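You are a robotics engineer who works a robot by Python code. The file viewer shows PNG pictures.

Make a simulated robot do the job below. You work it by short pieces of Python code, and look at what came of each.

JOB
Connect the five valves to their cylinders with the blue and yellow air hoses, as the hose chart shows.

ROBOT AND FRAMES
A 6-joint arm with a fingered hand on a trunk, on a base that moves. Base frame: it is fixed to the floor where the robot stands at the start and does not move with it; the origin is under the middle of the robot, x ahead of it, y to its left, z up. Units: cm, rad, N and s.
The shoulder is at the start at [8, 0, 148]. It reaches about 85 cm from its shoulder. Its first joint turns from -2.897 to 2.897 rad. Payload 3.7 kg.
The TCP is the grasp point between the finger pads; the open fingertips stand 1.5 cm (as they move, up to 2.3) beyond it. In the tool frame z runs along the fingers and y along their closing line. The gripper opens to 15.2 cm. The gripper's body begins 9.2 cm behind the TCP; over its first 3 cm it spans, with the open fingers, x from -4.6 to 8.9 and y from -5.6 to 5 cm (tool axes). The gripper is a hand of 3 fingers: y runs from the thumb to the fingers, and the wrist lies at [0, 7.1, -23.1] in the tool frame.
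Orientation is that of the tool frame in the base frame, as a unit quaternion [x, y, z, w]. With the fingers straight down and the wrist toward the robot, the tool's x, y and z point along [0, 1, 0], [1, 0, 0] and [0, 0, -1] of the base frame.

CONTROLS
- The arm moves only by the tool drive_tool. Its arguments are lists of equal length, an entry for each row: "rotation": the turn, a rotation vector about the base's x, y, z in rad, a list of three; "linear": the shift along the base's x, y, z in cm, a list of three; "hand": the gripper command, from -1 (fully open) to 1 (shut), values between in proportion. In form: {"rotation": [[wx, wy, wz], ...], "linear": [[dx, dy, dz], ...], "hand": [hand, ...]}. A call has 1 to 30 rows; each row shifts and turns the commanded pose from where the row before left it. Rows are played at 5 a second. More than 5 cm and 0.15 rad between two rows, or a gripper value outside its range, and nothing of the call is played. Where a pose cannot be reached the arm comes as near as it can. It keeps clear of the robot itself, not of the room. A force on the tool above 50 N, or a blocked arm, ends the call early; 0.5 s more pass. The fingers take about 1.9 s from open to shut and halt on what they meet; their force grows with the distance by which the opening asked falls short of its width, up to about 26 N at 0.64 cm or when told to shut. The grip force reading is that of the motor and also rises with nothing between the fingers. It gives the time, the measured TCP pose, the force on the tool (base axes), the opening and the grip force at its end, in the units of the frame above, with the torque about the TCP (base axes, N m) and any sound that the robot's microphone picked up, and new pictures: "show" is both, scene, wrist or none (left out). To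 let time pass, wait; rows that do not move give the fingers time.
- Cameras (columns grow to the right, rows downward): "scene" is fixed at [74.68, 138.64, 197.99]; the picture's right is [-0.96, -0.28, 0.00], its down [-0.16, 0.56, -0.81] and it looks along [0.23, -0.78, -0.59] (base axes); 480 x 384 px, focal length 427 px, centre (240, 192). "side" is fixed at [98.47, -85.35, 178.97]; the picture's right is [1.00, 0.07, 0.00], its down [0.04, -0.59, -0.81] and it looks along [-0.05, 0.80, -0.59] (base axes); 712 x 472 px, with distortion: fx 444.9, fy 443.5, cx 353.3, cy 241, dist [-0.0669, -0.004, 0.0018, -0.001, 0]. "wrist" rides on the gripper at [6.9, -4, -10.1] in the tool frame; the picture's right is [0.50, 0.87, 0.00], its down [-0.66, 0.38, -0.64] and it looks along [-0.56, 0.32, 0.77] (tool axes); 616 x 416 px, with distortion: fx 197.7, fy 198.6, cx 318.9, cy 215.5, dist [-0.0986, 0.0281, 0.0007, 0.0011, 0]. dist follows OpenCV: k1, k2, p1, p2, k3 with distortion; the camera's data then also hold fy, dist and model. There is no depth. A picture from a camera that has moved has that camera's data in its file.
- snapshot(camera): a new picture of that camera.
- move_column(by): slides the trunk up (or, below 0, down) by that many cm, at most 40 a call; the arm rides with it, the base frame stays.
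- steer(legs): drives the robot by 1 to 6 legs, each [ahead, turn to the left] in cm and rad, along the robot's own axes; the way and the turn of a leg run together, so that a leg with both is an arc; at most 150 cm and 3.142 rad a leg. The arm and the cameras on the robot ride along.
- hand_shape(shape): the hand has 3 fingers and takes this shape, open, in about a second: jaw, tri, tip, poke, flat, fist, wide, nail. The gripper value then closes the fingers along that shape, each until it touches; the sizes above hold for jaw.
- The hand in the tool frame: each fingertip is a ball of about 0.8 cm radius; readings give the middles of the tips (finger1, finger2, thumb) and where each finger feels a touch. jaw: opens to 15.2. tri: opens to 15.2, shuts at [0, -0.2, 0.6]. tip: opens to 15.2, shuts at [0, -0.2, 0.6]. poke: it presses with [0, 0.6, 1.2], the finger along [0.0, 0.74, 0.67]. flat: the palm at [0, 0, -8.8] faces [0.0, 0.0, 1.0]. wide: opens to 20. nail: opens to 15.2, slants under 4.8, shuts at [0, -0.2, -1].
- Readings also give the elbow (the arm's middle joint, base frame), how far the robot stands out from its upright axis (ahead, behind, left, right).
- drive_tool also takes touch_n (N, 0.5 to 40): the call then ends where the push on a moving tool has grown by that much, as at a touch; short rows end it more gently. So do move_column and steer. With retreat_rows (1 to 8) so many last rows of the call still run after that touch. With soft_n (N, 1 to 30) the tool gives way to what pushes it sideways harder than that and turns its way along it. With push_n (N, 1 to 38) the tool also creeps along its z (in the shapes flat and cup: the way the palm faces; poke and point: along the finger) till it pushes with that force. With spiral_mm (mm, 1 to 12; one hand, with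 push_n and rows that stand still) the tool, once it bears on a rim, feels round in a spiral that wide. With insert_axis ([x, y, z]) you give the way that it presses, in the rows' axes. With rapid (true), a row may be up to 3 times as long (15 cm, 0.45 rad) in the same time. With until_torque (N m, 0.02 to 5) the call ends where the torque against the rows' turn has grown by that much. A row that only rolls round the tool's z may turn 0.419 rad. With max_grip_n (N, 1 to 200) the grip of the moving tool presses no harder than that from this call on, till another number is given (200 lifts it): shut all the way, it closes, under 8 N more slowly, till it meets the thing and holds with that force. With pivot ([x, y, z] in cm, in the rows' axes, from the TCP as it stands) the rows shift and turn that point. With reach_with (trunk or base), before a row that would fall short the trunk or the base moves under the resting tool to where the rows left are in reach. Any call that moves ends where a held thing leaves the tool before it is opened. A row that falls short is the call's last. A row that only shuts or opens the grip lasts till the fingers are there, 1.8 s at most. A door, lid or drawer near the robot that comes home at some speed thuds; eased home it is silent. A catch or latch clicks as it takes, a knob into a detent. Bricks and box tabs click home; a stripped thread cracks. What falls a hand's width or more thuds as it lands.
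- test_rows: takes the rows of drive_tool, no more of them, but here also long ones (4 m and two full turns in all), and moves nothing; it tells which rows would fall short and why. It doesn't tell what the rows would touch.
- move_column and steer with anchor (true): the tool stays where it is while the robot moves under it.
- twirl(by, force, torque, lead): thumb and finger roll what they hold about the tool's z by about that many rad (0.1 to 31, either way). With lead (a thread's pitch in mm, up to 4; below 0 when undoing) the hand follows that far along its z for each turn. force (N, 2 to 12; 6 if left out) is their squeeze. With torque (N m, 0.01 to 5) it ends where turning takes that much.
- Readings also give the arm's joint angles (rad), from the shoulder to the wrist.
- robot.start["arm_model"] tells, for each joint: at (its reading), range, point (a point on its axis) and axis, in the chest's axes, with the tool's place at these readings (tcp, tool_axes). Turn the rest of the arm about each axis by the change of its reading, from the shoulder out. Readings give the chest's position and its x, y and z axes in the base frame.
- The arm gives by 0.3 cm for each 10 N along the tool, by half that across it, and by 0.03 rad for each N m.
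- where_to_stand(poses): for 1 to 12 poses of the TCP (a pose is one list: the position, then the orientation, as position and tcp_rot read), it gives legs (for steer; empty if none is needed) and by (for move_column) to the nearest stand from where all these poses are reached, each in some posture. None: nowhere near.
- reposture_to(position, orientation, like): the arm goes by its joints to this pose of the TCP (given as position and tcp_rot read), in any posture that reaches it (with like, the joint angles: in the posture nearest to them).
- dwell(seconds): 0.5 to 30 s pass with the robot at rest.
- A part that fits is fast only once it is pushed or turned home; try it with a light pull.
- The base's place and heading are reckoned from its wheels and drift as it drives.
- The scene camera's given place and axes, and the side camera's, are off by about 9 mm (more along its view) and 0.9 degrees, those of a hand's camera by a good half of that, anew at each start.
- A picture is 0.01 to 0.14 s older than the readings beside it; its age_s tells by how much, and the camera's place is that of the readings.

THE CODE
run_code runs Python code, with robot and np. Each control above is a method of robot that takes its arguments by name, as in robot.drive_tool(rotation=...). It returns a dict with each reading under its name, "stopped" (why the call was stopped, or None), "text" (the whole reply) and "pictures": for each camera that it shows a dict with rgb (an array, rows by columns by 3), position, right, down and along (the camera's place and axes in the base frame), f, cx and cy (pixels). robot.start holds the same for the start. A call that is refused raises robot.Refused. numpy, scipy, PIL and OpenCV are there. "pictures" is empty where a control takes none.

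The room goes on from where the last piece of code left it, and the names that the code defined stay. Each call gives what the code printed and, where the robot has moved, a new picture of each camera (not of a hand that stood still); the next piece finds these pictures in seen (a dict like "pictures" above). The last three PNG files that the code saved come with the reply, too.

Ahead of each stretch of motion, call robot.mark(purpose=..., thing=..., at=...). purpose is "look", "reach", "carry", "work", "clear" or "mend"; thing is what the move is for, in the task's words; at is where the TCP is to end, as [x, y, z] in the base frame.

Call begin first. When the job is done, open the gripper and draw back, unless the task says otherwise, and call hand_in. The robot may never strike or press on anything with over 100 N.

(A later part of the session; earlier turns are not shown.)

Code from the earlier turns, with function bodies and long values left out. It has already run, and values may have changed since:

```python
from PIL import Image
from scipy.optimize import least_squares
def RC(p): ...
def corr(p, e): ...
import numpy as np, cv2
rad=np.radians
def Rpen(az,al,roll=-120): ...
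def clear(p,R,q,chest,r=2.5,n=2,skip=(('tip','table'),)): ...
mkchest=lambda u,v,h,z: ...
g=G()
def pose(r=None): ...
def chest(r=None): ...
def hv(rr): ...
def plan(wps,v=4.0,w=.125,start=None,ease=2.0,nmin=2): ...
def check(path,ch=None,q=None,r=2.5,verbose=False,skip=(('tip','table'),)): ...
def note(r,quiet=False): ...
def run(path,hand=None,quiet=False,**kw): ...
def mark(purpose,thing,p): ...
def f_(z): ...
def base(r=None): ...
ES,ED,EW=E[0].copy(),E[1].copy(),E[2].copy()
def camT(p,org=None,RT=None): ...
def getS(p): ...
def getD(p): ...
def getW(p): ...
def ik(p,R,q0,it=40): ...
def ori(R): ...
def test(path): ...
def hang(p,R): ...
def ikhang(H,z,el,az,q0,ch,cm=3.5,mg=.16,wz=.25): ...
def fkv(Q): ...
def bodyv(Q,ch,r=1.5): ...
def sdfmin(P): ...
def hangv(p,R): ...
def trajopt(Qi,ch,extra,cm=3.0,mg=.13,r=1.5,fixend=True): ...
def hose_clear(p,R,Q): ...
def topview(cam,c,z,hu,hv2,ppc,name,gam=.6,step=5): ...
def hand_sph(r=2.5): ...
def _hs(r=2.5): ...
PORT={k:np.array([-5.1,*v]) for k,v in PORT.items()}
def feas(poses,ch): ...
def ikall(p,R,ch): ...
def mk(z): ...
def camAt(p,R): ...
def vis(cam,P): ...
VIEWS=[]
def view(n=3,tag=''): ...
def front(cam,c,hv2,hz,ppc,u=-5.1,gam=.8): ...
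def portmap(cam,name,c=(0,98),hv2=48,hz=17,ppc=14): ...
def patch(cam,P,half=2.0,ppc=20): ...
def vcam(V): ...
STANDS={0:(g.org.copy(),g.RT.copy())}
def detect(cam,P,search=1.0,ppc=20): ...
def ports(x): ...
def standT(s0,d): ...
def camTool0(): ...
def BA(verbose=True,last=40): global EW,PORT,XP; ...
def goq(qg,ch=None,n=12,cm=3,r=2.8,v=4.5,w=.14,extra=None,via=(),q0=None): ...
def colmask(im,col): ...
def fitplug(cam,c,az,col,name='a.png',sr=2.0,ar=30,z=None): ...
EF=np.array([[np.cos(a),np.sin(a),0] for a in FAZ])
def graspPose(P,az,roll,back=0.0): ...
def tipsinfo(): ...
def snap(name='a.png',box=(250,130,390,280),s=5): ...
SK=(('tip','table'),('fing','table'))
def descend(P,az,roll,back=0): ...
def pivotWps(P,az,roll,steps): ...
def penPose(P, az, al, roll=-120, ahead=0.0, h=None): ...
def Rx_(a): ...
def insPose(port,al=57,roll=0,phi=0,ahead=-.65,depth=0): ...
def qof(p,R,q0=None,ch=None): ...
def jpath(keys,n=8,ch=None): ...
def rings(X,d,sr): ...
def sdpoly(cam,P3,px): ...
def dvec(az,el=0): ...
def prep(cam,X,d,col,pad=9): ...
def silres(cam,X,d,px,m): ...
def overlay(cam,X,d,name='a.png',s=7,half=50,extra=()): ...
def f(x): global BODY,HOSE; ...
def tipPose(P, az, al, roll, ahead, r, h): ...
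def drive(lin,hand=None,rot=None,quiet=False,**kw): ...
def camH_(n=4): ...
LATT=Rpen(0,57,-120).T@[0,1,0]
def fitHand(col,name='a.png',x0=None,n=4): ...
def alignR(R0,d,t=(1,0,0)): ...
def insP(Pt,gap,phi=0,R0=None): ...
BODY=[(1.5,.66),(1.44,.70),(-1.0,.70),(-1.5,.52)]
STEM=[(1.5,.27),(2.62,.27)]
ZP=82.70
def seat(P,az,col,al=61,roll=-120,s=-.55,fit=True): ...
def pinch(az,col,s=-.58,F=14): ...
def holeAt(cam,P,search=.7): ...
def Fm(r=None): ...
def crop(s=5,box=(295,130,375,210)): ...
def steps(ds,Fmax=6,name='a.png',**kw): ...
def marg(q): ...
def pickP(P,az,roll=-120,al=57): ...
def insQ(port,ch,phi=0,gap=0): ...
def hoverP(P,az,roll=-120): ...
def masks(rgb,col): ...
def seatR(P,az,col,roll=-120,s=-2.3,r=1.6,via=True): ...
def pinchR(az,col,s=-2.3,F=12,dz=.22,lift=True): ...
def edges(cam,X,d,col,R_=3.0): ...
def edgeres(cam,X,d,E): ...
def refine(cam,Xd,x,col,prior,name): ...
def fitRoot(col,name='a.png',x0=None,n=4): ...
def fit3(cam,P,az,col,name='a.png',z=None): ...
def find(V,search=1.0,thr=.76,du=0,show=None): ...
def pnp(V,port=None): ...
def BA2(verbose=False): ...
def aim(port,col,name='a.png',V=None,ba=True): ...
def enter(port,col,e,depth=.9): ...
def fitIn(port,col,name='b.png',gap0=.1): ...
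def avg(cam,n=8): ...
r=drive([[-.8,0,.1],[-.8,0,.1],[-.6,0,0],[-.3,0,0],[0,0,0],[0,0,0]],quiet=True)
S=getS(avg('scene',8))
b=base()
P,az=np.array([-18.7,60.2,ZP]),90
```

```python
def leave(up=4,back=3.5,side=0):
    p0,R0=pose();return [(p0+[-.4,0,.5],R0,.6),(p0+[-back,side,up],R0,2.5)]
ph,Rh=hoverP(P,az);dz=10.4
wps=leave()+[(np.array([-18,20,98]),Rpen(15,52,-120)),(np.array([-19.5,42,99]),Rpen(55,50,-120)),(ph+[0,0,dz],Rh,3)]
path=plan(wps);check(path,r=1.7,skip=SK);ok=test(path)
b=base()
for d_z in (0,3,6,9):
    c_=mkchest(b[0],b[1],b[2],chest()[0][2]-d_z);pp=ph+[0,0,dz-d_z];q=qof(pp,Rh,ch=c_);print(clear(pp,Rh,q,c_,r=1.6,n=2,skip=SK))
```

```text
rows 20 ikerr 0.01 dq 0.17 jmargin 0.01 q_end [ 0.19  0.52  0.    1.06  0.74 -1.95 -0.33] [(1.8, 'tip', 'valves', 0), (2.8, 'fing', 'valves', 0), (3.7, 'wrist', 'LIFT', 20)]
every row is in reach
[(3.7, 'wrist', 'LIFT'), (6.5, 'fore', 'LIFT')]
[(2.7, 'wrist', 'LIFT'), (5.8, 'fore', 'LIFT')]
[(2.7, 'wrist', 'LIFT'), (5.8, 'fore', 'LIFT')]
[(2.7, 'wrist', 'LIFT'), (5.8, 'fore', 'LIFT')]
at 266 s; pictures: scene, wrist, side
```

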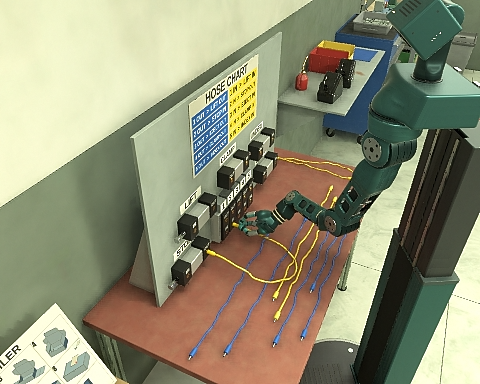

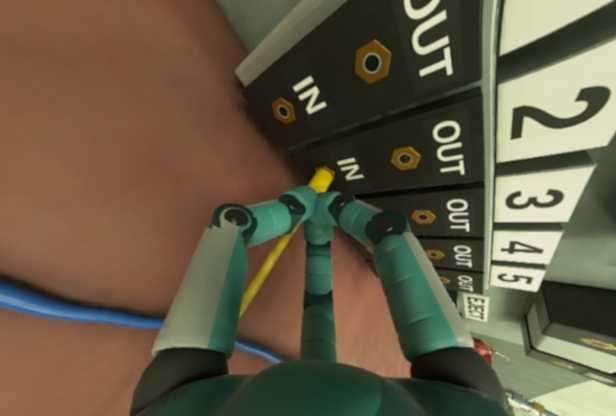

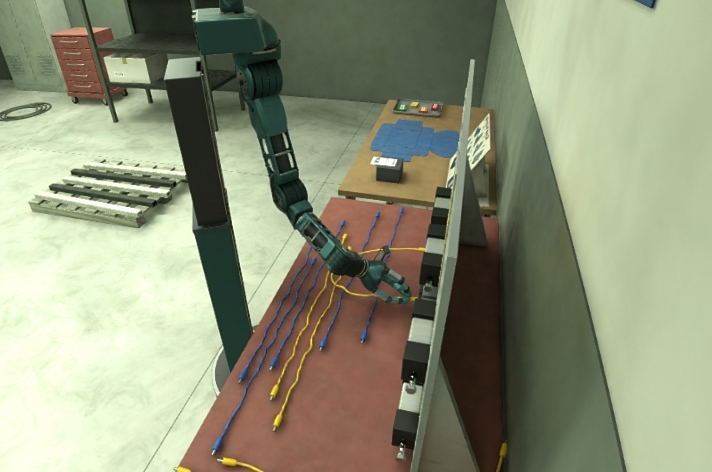

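```python
print(mkchest(b[0],b[1],30,140))
def chz(z):
    c,Rc=chest();return np.array([c[0],c[1],z]),Rc
for zc in (134,135.5,137,138.5):
    c_=chz(zc);pp,RR=pickP(P,az);q=qof(pp,RR,ch=c_);qh=qof(ph,Rh,ch=c_)
    print(zc,None if q is None else q.round(2),None if qh is None else qh.round(2),[round(marg(insQ(k,c_)[0]),2) for k in('STOP IN','2OUT')])
dz=7.4
wps=leave()+[(np.array([-18,20,97]),Rpen(12,50,-120)),(np.array([-19.5,43,96.5]),Rpen(50,48,-120)),(ph+[0,0,dz],Rh,3)]
path=plan(wps);check(path,r=1.7,skip=SK);ok=test(path)
```

```text
(array([-63.09,  17.42, 140.  ]), array([[ 0.87, -0.5 ,  0.  ],
       [ 0.5 ,  0.87,  0.  ],
       [ 0.  ,  0.  ,  1.  ]]))
134 [ 0.12  0.62  0.    0.74  0.72 -1.75 -0.44] [ 0.19  0.53  0.    1.04  0.74 -1.94 -0.35] [np.float64(0.63), np.float64(0.26)]
135.5 [ 0.12  0.66  0.    0.6   0.71 -1.67 -0.5 ] [ 0.19  0.54  0.    0.96  0.72 -1.89 -0.39] [np.float64(0.68), np.float64(0.3)]
137 None [ 0.19  0.55  0.    0.87  0.71 -1.84 -0.44] [np.float64(0.67), np.float64(0.33)]
138.5 None [ 0.19  0.58  0.    0.76  0.7  -1.77 -0.5 ] [np.float64(0.62), np.float64(0.37)]
rows 21 ikerr 0.01 dq 0.18 jmargin 0.11 q_end [ 0.19  0.55  0.    0.9   0.71 -1.85 -0.43] [(1.8, 'tip', 'valves', 0), (2.7, 'wrist', 'LIFT', 21), (2.8, 'fing', 'valves', 0)]
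every row is in reach
at 266 s; pictures: scene, wrist, side
```

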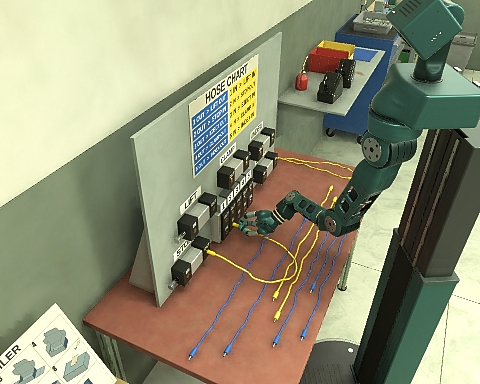

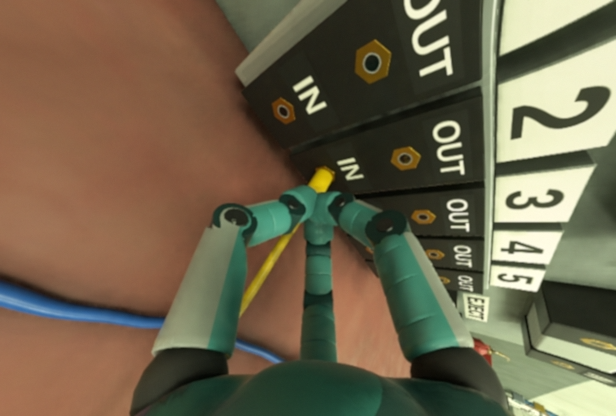

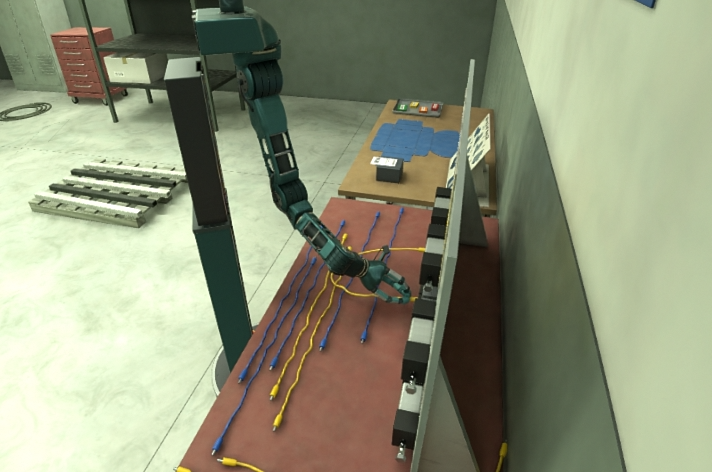

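```python
dz=8.7
wps=leave()+[(np.array([-18,20,97]),Rpen(12,50,-120)),(np.array([-19.5,43,97]),Rpen(50,48,-120)),(ph+[0,0,dz],Rh,3)]
path=plan(wps);check(path,r=1.7,skip=SK);ok=test(path);assert ok and g.ok
mark('reach','blue hose, left plug',pickP(P,az)[0])
run(path,hand=hv(1.6),max_grip_n=12)
note(robot.move_column(by=-dz));print(chest()[0])
cam=getW(avg('wrist',3));P,az=fit3(cam,P,az,'B')
```

```text
rows 21 ikerr 0.01 dq 0.17 jmargin 0.08 q_end [ 0.19  0.54  0.    0.97  0.72 -1.9  -0.39] [(1.8, 'tip', 'valves', 0), (2.8, 'fing', 'valves', 0), (3.0, 'wrist', 'LIFT', 21)]
every row is in reach
t 270.8 stop None p [-18.74  54.54  95.7 ] F [ 0.02 -0.71  0.4 ] w 1.55 gf 0.1 {"joints allow a turn about the tool's z of": [3.316, -2.793], 'stops so far': 1}
   off target [-0.04  0.03 -0.02] ang 0.005
t 272.5 stop None p [-18.72  54.48  87.04] F [-0.36 -0.27 -0.1 ] w 1.55 gf 0.1 {'stops so far': 1}
[-63.06  17.33 135.33]
fit3 [-18.91  59.81  82.7 ] az 88.0 rms 0.52 [70, 11, 0]
at 272 s; pictures: scene, wrist, side, a.png
```

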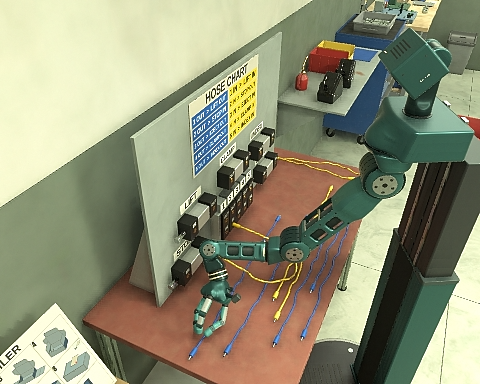

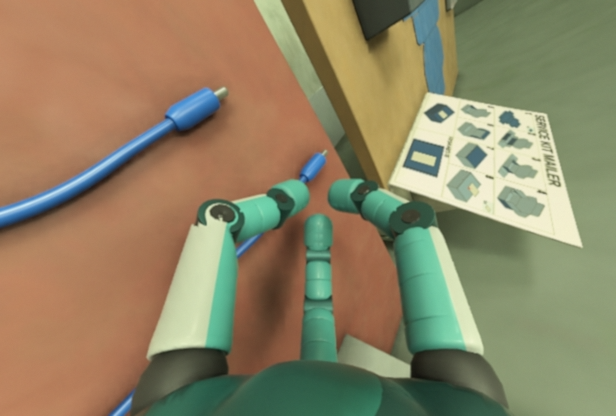

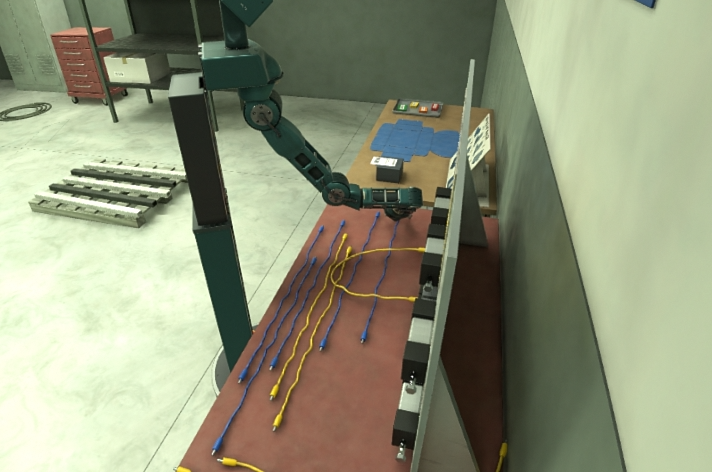

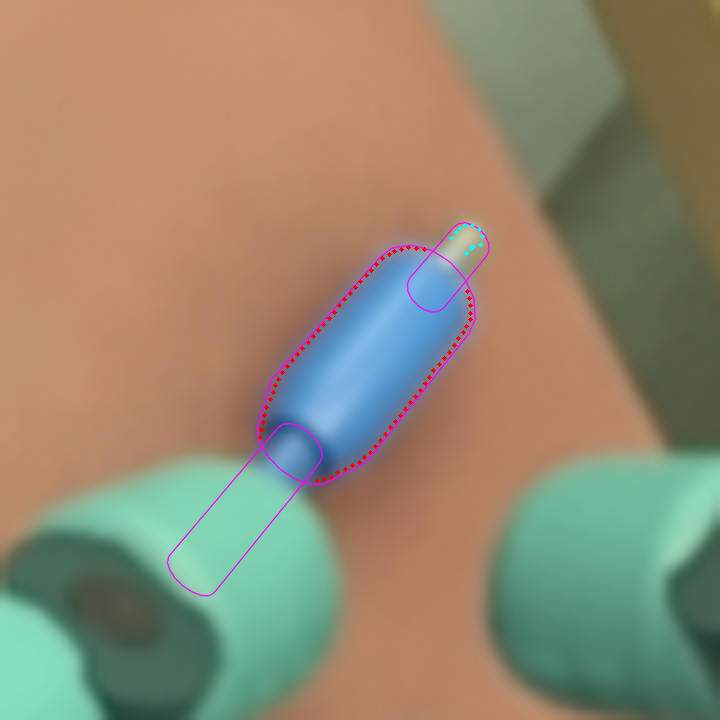

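```python
def edgeres(cam,X,d,E):
    a=sdpoly(cam,rings(X,d,BODY),E['b']);b=sdpoly(cam,rings(X,d,STEM),E['s']);h=sdpoly(cam,rings(X,d,[(-1,.3),(-4.5,.3)]),E['h'])
    ma=a.clip(-1.5,1.5).sum()/(len(a)+12);mb=b.clip(-1.5,1.5).sum()/(len(b)+12)
    return np.r_[(a-ma)/.5,(b-mb)/.6,h/1.2,ma/.17,mb/.17]
P,az=fit3(cam,P,az,'B',None)
P,az=seatR(P,az,'B')
if abs(g.off[1])<.5 and abs(g.off[0]+2.3)<.7 and g.th.max()<83.15: pinchR(az,'B')
```

```text
fit3 [-18.91  59.82  82.7 ] az 88.7 rms 0.09 [70, 11, 0]
rows 6 ikerr 0.00 dq 0.07 jmargin 0.13 q_end [ 0.12  0.6   0.    0.73  0.72 -1.71 -0.44] [(2.7, 'wrist', 'LIFT', 0), (4.1, 'palm', 'table', 6), (5.1, 'wrist', 'STOP', 5)]
   r [1.64 1.6  1.59] z [0.62 0.59 0.55] touch [None, [-2.08, 0.73, 1.18], [-0.48, -1.76, 1.58]]
fit3 [-18.75  59.87  82.7 ] az 88.5 rms 0.25 [52, 15, 7]
pinch s -2.62 lat 0.22 h [82.96 82.95]
t 276.0 stop None p [-18.62  57.61  83.68] F [ 0.78 -0.37  5.  ] w 0.0 gf 4.9 {'mean force': [-0.31, -0.96, 5.69], 'touch': [[0.4, 0.23, 1.44], None, [-0.09, -0.85, 1.19]], "joints allow a turn about the tool's z of": [0.349, -2.618], 'stops so far': 1}
[[0.58, 0.34, 0.71], [-0.9, 0.48, 0.69], [0.05, -1.07, 0.7]] [83.86 82.86 82.88]
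t 277.1 stop None p [-18.74  57.75  84.39] F [-0.68  0.39 -0.2 ] w 0.0 gf 4.7 {"joints allow a turn about the tool's z of": [0.524, -2.618], 'stops so far': 1}
[[0.46, 0.25, 0.65], [-0.9, 0.48, 0.69], [0.05, -1.07, 0.7]]
root: ahead 0.69 lat -0.07 up -0.27 yaw -1.7 pitch -3.5 rms 0.25 [41, 14, 0] tip [1.37 0.96 5.01]
at 277 s; pictures: scene, wrist, side, b.png, a.png
```

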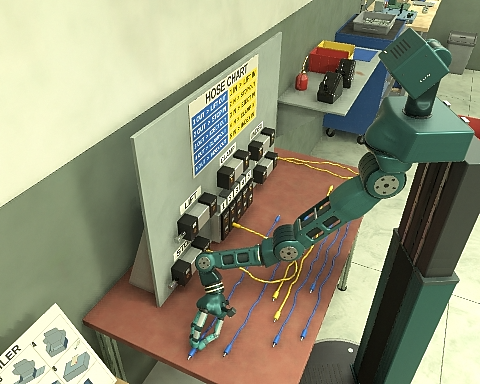

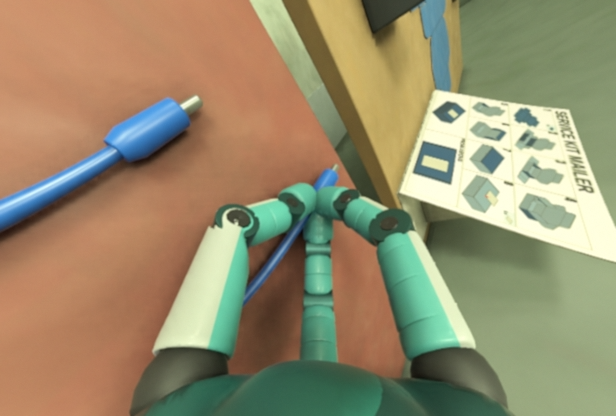

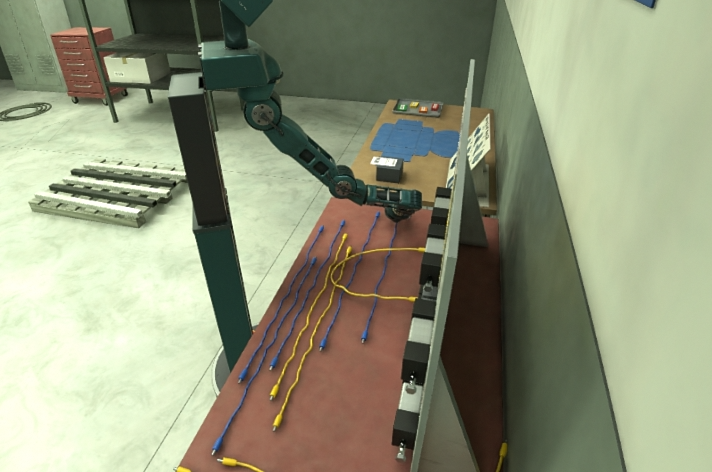

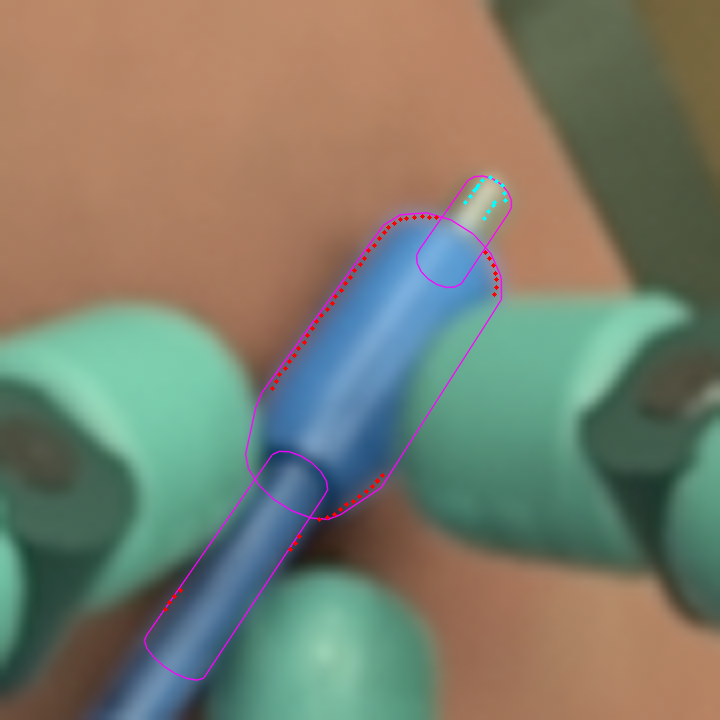

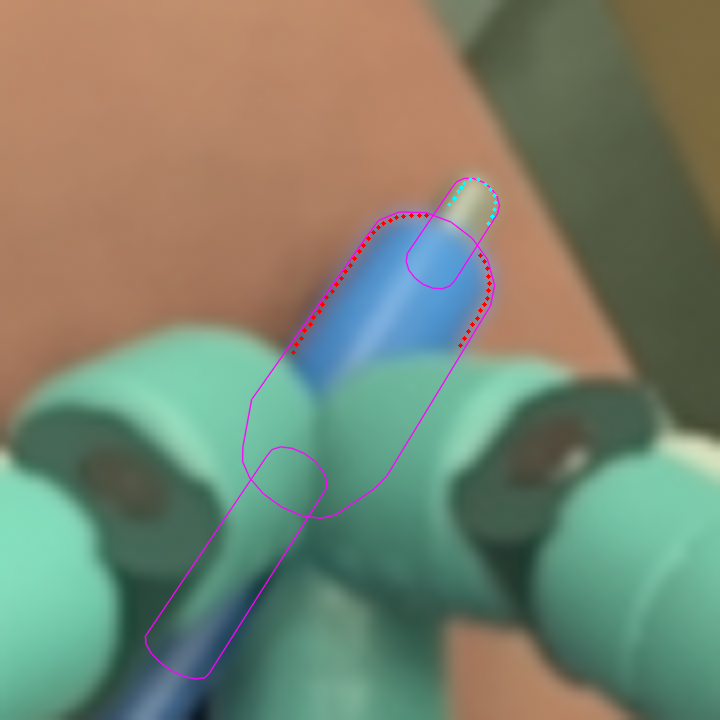

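```python
def carry(port,col,mids,what,gap=2.0,phi=0,v=3.5,go=True):
    pi_,Ri=insP(PORT[port],gap,phi)
    path=plan(list(mids)+[(pi_+[-1,0,1.2],Ri,2.5),(pi_,Ri,1.3)],v=v,w=.125);check(path,r=1.2,skip=SK);ok=test(path)
    if ok and g.ok and go:
        mark('carry',what,pi_);run(path);print(g.r['fingertips']);g.e,g.dd=aim(port,col)
p0,R0=pose()
carry('STOP IN','B',[(p0+[0,-1.5,4],Rpen(72,54,-120),2.5),(np.array([-16,52,93]),Rpen(35,56,-120)),(np.array([-14.5,44.5,93]),Rpen(8,59,-120))],'blue hose plug to STOP IN')
```

```text
rows 17 ikerr 0.01 dq 0.23 jmargin 0.21 q_end [ 0.11 -0.04  0.    1.89  0.37 -1.07  1.06] [(3.2, 'wrist', 'LIFT', 0), (4.5, 'palm', 'table', 0), (5.0, 'wrist', 'STOP', 0)]
every row is in reach
t 280.9 stop None p [-12.35  39.47  90.66] F [-0.03 -0.41  0.1 ] w 0.0 gf 5.3 {"joints allow a turn about the tool's z of": [2.269, -6.109], 'stops so far': 1}
   off target [-0.01 -0.04  0.25] ang 0.008
[[0.44, 0.26, 0.64], [-0.9, 0.48, 0.69], [0.05, -1.07, 0.7]]
root: ahead 0.68 lat -0.09 up -0.14 yaw 0.7 pitch -3.9 rms 0.29 [43, 15, 0] tip [1.51 0.87 4.94]
['LIFT OUT', 'STOP IN'] [0.1 0. ] shift [ 0.08 -0.02 -0.  ] tip [-7.14 39.46 89.71] dir [ 1.    0.03 -0.01] to hole [ 2.05  0.05 -0.33]
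at 281 s; pictures: scene, wrist, side, a.png
```

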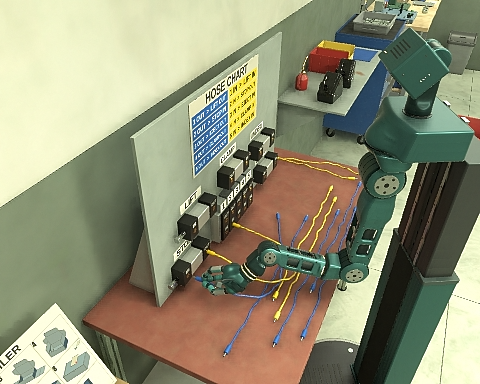

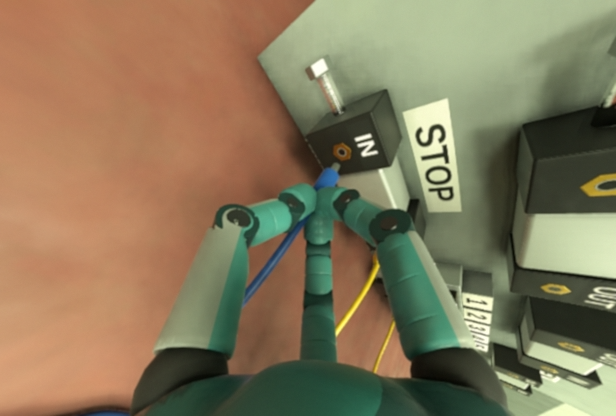

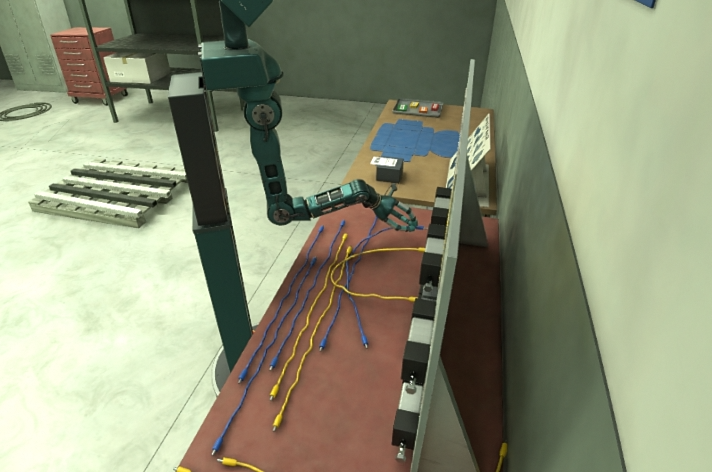

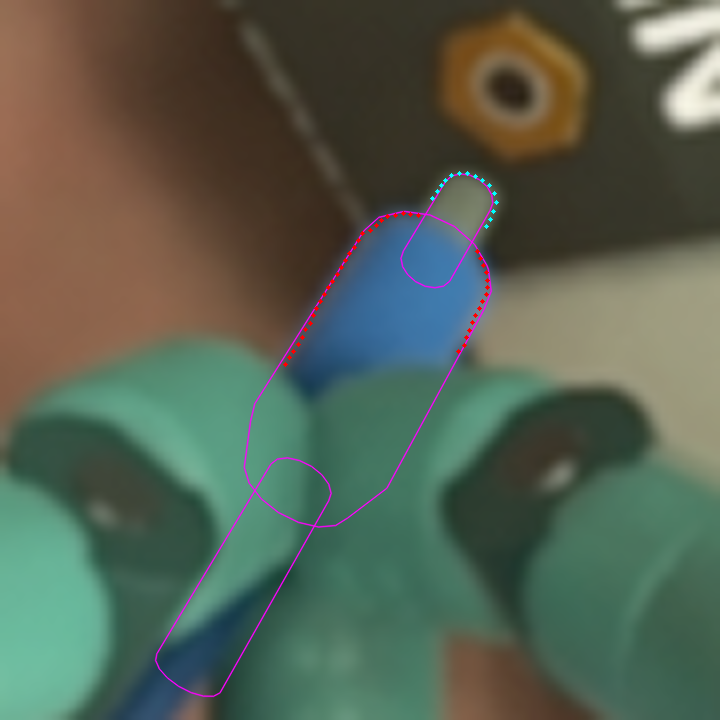

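```python
def enter(port,col,e,what,depth=.9):
    mark('work',what,pose()[0]+e+[1.8,0,0])
    e2=e-[.6,0,0];n=max(2,int(np.ceil(np.linalg.norm(e2)/.9)));m=int(np.ceil((.6+depth)/.35))
    r=drive([e2/n]*n+[[(.6+depth)/m,0,0]]*m+[[0,0,0]]*2,quiet=True);F=Fm()
    print('entered F',F.round(1),r['stopped'],r['fingertips'])
    return fitIn(port,col,'c.png',.6),F
gap,F=enter('STOP IN','B',g.e,'blue hose plug into STOP IN')
```

```text
entered F [-6.1 -0.4  1.1] None [[0.46, 0.18, 0.65], [-0.9, 0.48, 0.69], [0.05, -1.07, 0.7]]
front gap 0.78 [ 0.03 -0.02] [-0.4  0.1] 1
at 283 s; pictures: scene, wrist, side, c.png
```

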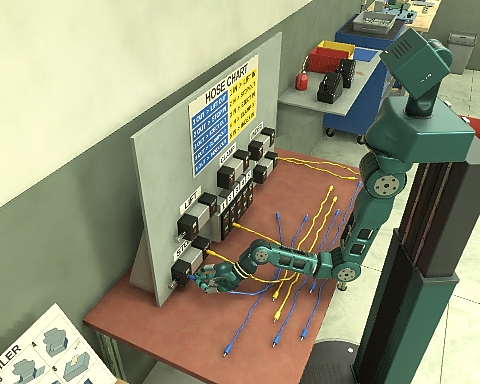

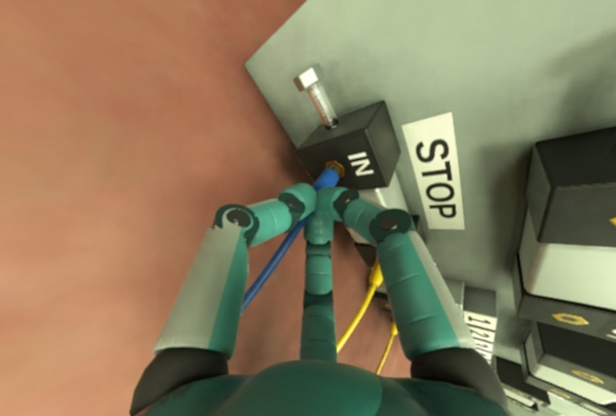

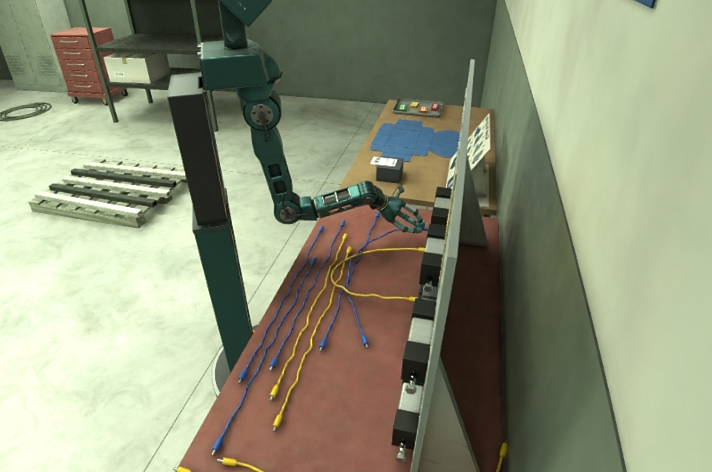

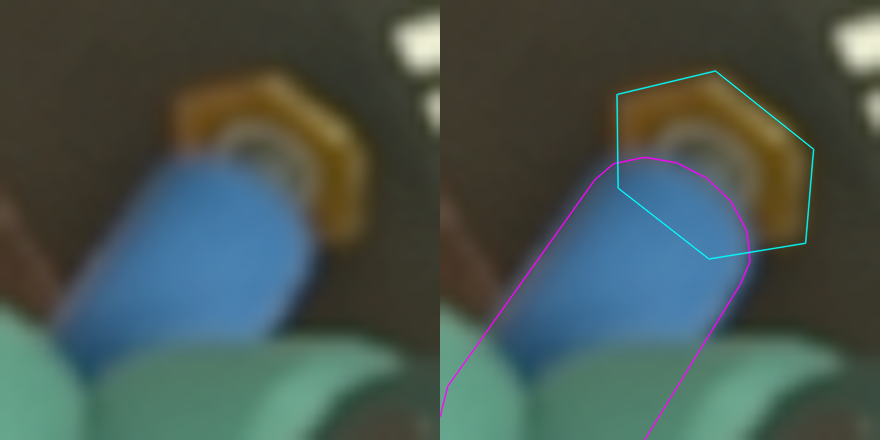

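```python
def home(port,col,total=2.3,Fmax=30,dz=0):
    n=int(round(total/.33));r=drive([[total/n,0,dz/n]]*n+[[0,0,0]]*2,quiet=True,max_grip_n=20);heard=r.get('heard');F=Fm()
    print('push',pose()[0],F.round(1),r['finger_force'],r['fingertips'],heard,r['stopped']);gap=fitIn(port,col)
    while not heard and gap>.16 and gap<.75 and -F[0]<Fmax-3 and -F[0]>8 and not r['stopped']:
        r=drive([[.3,0,0],[0,0,0],[0,0,0]],quiet=True);heard=r.get('heard');F=Fm()
        print('push',pose()[0],F.round(1),r['finger_force'],r['fingertips'],heard,r['stopped']);gap=fitIn(port,col)
    return heard,gap,F
heard,gap,F=home('STOP IN','B',2.0)
```

```text
push [-8.77 39.63 90.45] [-27.1   1.9   6.9] 12.3 [[0.35, 0.12, 0.51], [-0.92, 0.58, 0.72], [-0.08, -0.99, 0.58]] None None
front gap 0.85 [ 0.14 -0.03] [ 0.4 -0.1] 0
at 285 s; pictures: scene, wrist, side, b.png
```

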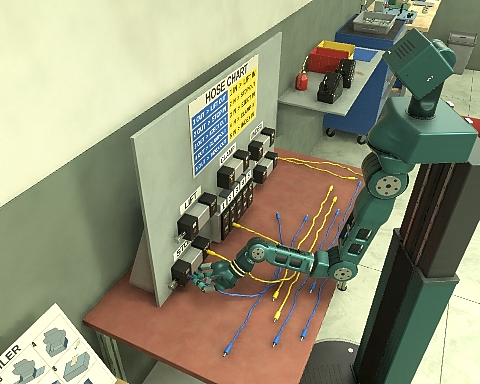

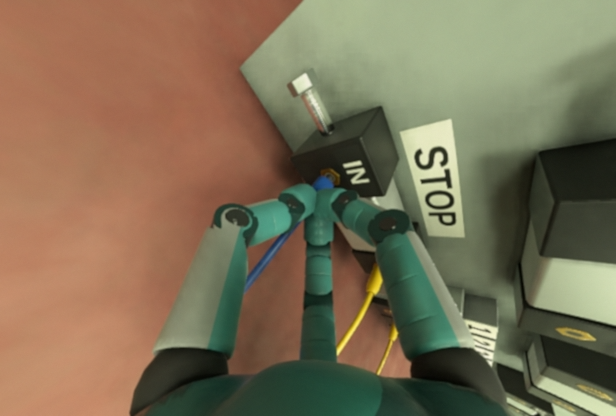

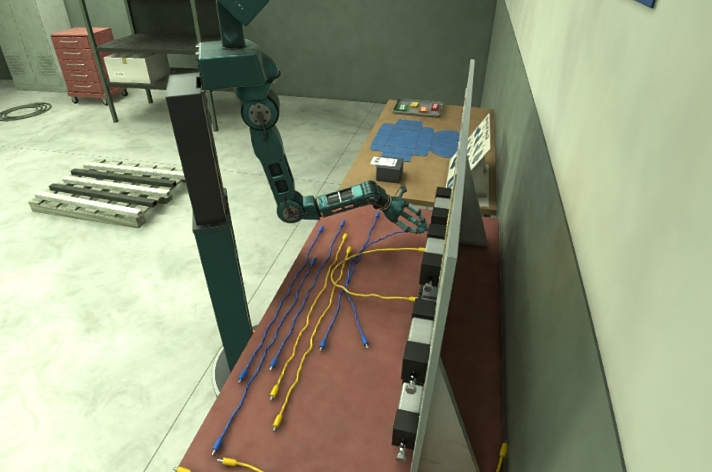

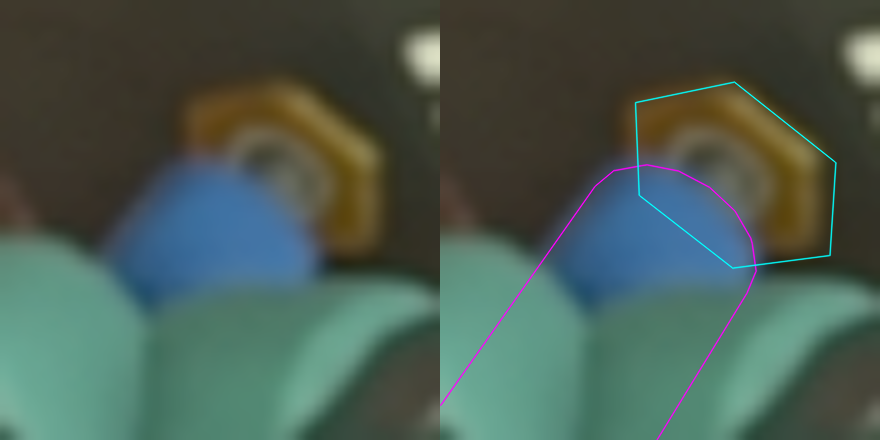

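```python
ims=[]
for dl in (-1.1,-.5,-.4):
    r=drive([[dl,0,0],[0,0,0],[0,0,0]],quiet=True);print(pose()[0],Fm().round(1),r['finger_force'],r['fingertips'],r.get('touch'),r['stopped']);ims.append(crop(6,(280,140,370,250)))
    if r['stopped'] or -Fm()[0]<4: break
Image.fromarray(np.hstack(ims)).save('a.png');fitIn('STOP IN','B',gap0=.8)
```

```text
[-8.93 39.54 90.52] [-10.9   1.2   4.1] 19.9 [[0.11, 0.1, 0.47], [-0.94, 0.52, 0.8], [-0.08, -0.99, 0.58]] [None, [-0.88, 0.1, 1.33], [-0.2, -0.69, 0.92]] None
[-8.87 39.53 90.31] [-2.4  1.2  3.9] 20.3 [[0.16, 0.14, 0.43], [-0.94, 0.52, 0.8], [-0.08, -0.99, 0.58]] [None, [-0.73, 0.14, 1.33], [-0.18, -0.75, 0.88]] None
front gap 0.81 [ 0.15 -0.03] [-2.1  1.4] 0
at 287 s; pictures: scene, wrist, side, a.png, b.png
```

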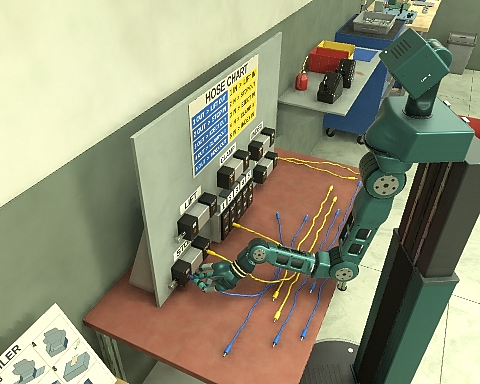

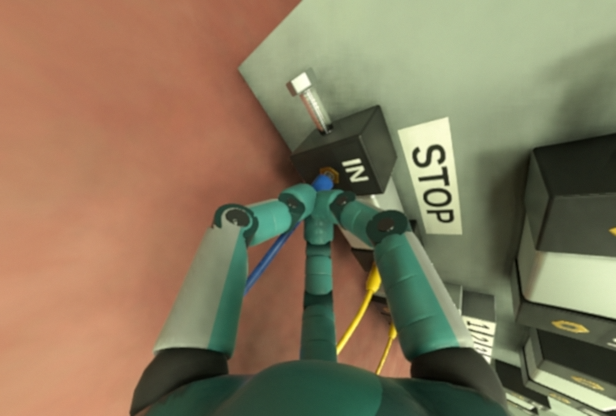

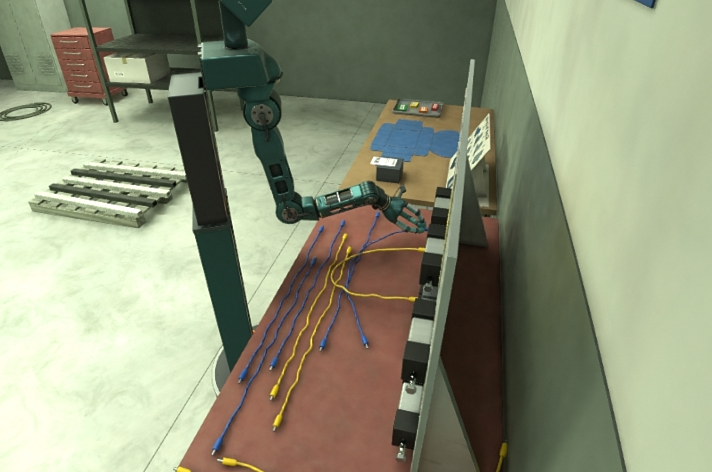

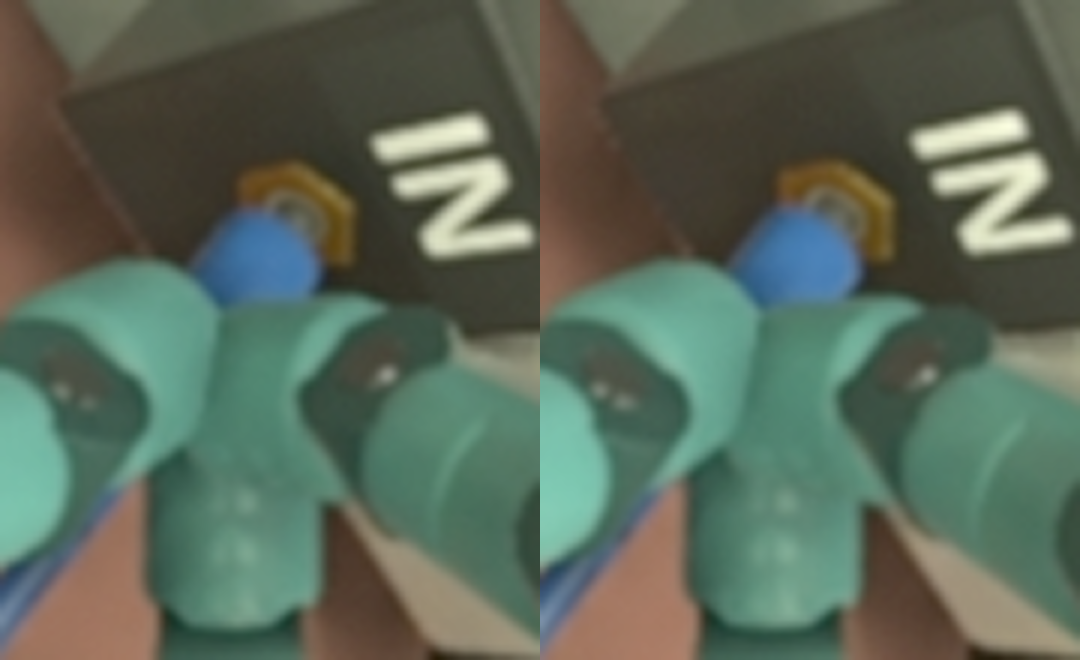

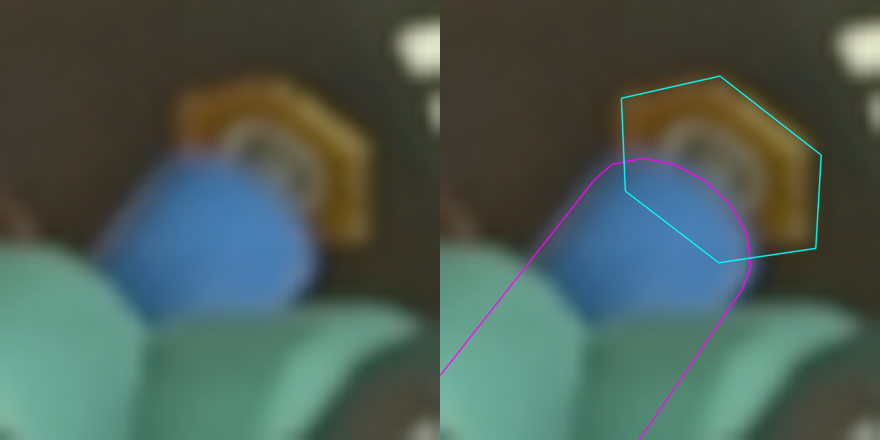

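```python
def truePose(port):
    view(4,'tp');V=VIEWS.pop();g.filled.add(port);find(V,.7,.76);g.filled.discard(port);e,r=pnp(V);c=camT(corr(V['W'],EW+e),*STANDS[V['stand']])
    ct=corr(camTool0(),EW);Rc=RC(c).T@RC(ct);return c['position']-Rc@ct['position'],Rc
EL=(EF[1]+EF[2])/2;print(EF,EL)
pc,Rc=truePose('STOP IN');t=pc+np.array(g.r['fingertips'])@Rc.T;print(t-PORT['STOP IN'])
tgt=PORT['STOP IN']+[-2.9,.1,-.5];dl=tgt-(pc+Rc@(EL*1.55+[0,0,.62]));print(dl)
mark('mend','blue hose plug, wedged at STOP IN',pc+dl)
r=drive([[0,0,0],[0,0,0],dl*[.2,.5,.6],dl*[.4,.5,.4],dl*[.4,0,0]],hand=hv(1.95));print(r['fingertips'])
fitIn('STOP IN','B',gap0=.8)
pc,Rc=truePose('STOP IN');t=pc+np.array(g.r['fingertips'])@Rc.T;print(t-PORT['STOP IN'])
Image.fromarray(crop(7,(270,140,370,260))).save('a.png')
```

```text
[[ 0.87  0.5   0.  ]
 [-0.87  0.5   0.  ]
 [ 0.   -1.    0.  ]] [-0.43 -0.25  0.  ]
[[-3.48 -0.    1.03]
 [-3.51 -0.88  0.19]
 [-3.75  0.85  0.28]]
[ 0.9   0.07 -0.58]
t 288.7 stop None p [-7.82 39.6  89.72] F [-0.42 -1.09  0.2 ] w 2.3 gf 0.1 {"joints allow a turn about the tool's z of": [1.047, -4.712], 'stops so far': 1}
[[1.69, 1.0, 0.63], [-1.68, 0.94, 0.56], [-0.04, -2.05, 0.64]]
front gap 0.63 [ 0.09 -0.19] [-0.1  1.8] 0
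[[-1.37  0.09  1.54]
 [-2.86 -1.58 -0.98]
 [-2.9   1.83 -1.09]]
at 289 s; pictures: scene, wrist, side, b.png, a.png
```

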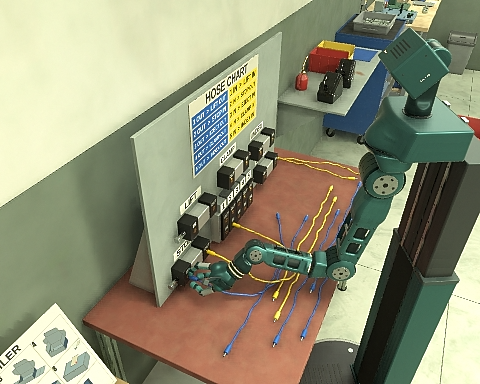

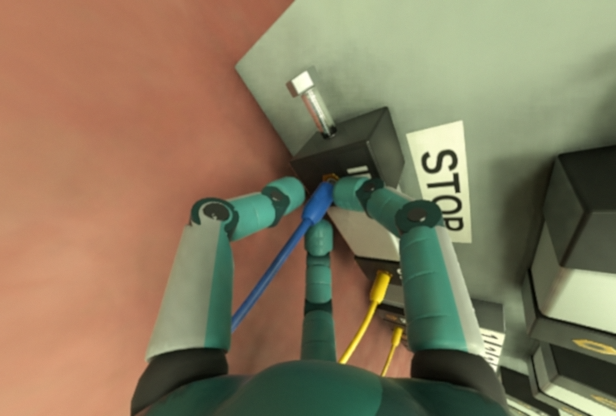

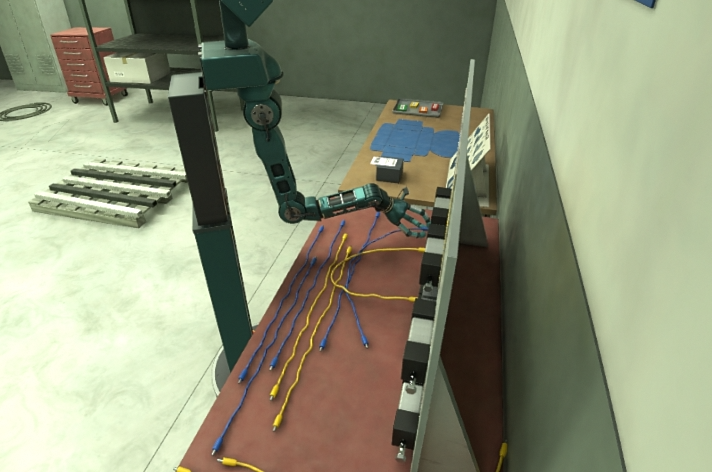

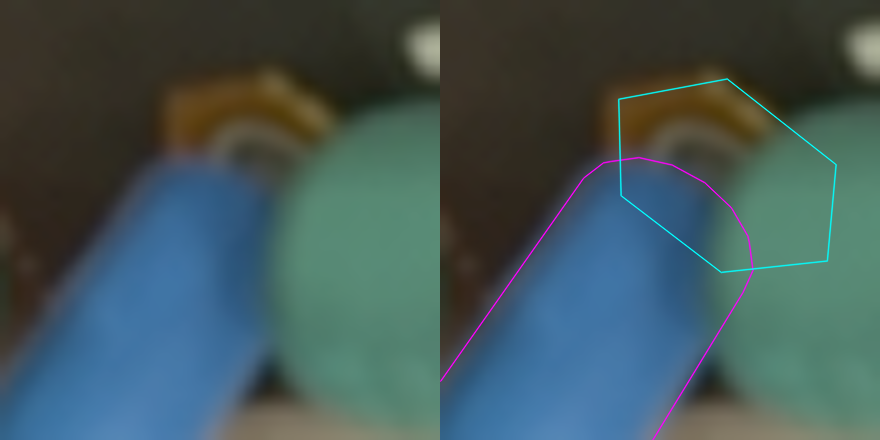

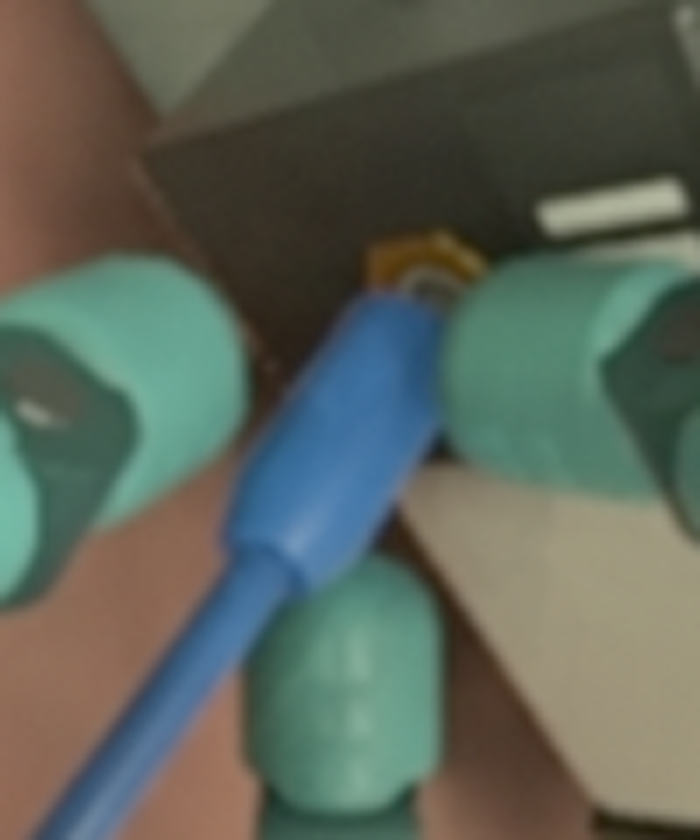

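```python
def fitFree(col,X0,d0,sp=.25,sd=3,name='a.png',stem=False):
    c,W=camH_(4);a=np.cross(d0,LATT);a/=np.linalg.norm(a);b_=np.cross(a,d0)
    def Xd(x):
        d=d0+b_*rad(x[3]*30)+a*rad(x[4]*30);return X0+x[:3]@np.array([d0,b_,a]),d/np.linalg.norm(d)
    prior=lambda x:np.r_[x[:3]/sp,x[3:]*30/sd];x=np.zeros(5)
    px,m=prep(c,*Xd(x),col,9);x=least_squares(lambda x:np.r_[silres(c,*Xd(x),px,m)*.5,prior(x)],x,loss='soft_l1',f_scale=.5).x
    for R_ in (3,2):
        E=edges(c,*Xd(x),col,R_);E['s']=np.zeros((0,2));x=least_squares(lambda x:np.r_[edgeres(c,*Xd(x),E),prior(x)],x,loss='soft_l1').x
    overlay(c,*Xd(x),name,s=8,half=45);print('free fit',x[:3].round(2),(x[3:]*30).round(1));return Xd(x)
pc,Rc=pose();X0=(PORT['STOP IN']+[-2.28,0,0]-pc)@Rc+Rc.T@[0,0,-.15];d0=Rc.T@[1,0,0]
X,d_=fitFree('B',X0,d0);t=np.array(g.r['fingertips']);print('tips rel. rear centre',(t-(X-1.5*d_))@Rc.T,'dir',Rc@d_)
```

```text
free fit [0.39 0.05 0.08] [-0.9  0.9]
tips rel. rear centre [[ 2.18  0.02  1.84]
 [ 0.7  -1.65 -0.69]
 [ 0.66  1.76 -0.81]] dir [ 1.   -0.02  0.02]
at 289 s; pictures: a.png
```

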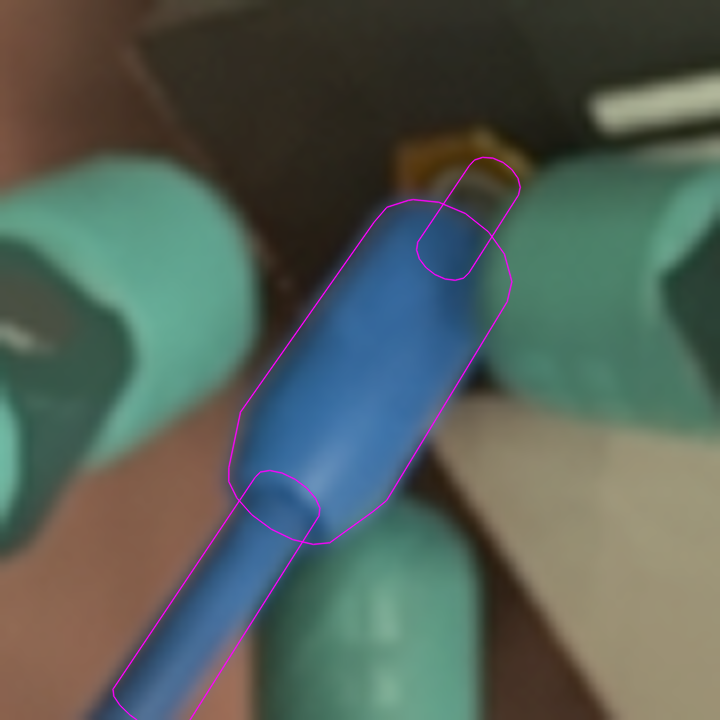

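```python
mark('work','blue hose plug into STOP IN',pose()[0]+[-.6,0,.2])
r=drive([[-.8,-.05,.15],[-.75,0,.07],[0,0,0],[0,0,0]],hand=[hv(1.95),hv(1.6),hv(1.15),hv(1.15)],max_grip_n=10);print(r['fingertips'])
ims=[crop(4,(280,140,380,240))]
for dl in (.45,.35,.35,.35,.3,.3,.3):
    r=drive([[dl,0,0],[0,0,0],[0,0,0]],quiet=True);F=Fm();print(pose()[0],F.round(1),r['finger_force'],r['fingertips'],[a is not None for a in r.get('touch') or []],r.get('heard'),r['stopped']);ims.append(crop(4,(280,140,380,240)))
    if r['stopped'] or r.get('heard') or np.hypot(F[1],F[2])>2.5 or -F[0]>22: break
while len(ims)%4: ims.append(ims[0]*0)
Image.fromarray(np.vstack([np.hstack(ims[i:i+4]) for i in range(0,len(ims),4)])).save('a.png');fitIn('STOP IN','B',gap0=.3)
```

```text
t 290.6 stop None p [-9.41 39.64 89.92] F [0.21 0.54 1.5 ] w 0.98 gf 5.4 {'mean force': [-0.22, 0.53, 0.78], 'touch': [[0.77, 0.41, 1.42], None, None], "joints allow a turn about the tool's z of": [1.047, -4.887], 'stops so far': 1}
[[0.89, 0.48, 0.52], [-1.02, 0.63, 0.51], [0.02, -1.15, 0.52]]
[-9.42 39.52 89.99] [-5.1  0.7  1.9] 4.6 [[0.89, 0.48, 0.52], [-1.02, 0.63, 0.51], [0.02, -1.15, 0.52]] [True, False, True] None None
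[-9.38 39.52 90.01] [-9.2  0.5  2.5] 5.2 [[0.93, 0.52, 0.4], [-1.02, 0.63, 0.51], [0.02, -1.15, 0.52]] [True, False, True] None None
front gap 0.68 [ 0.11 -0.03] [ 1.2 -1.2] 0
at 292 s; pictures: scene, wrist, side, a.png, b.png
```

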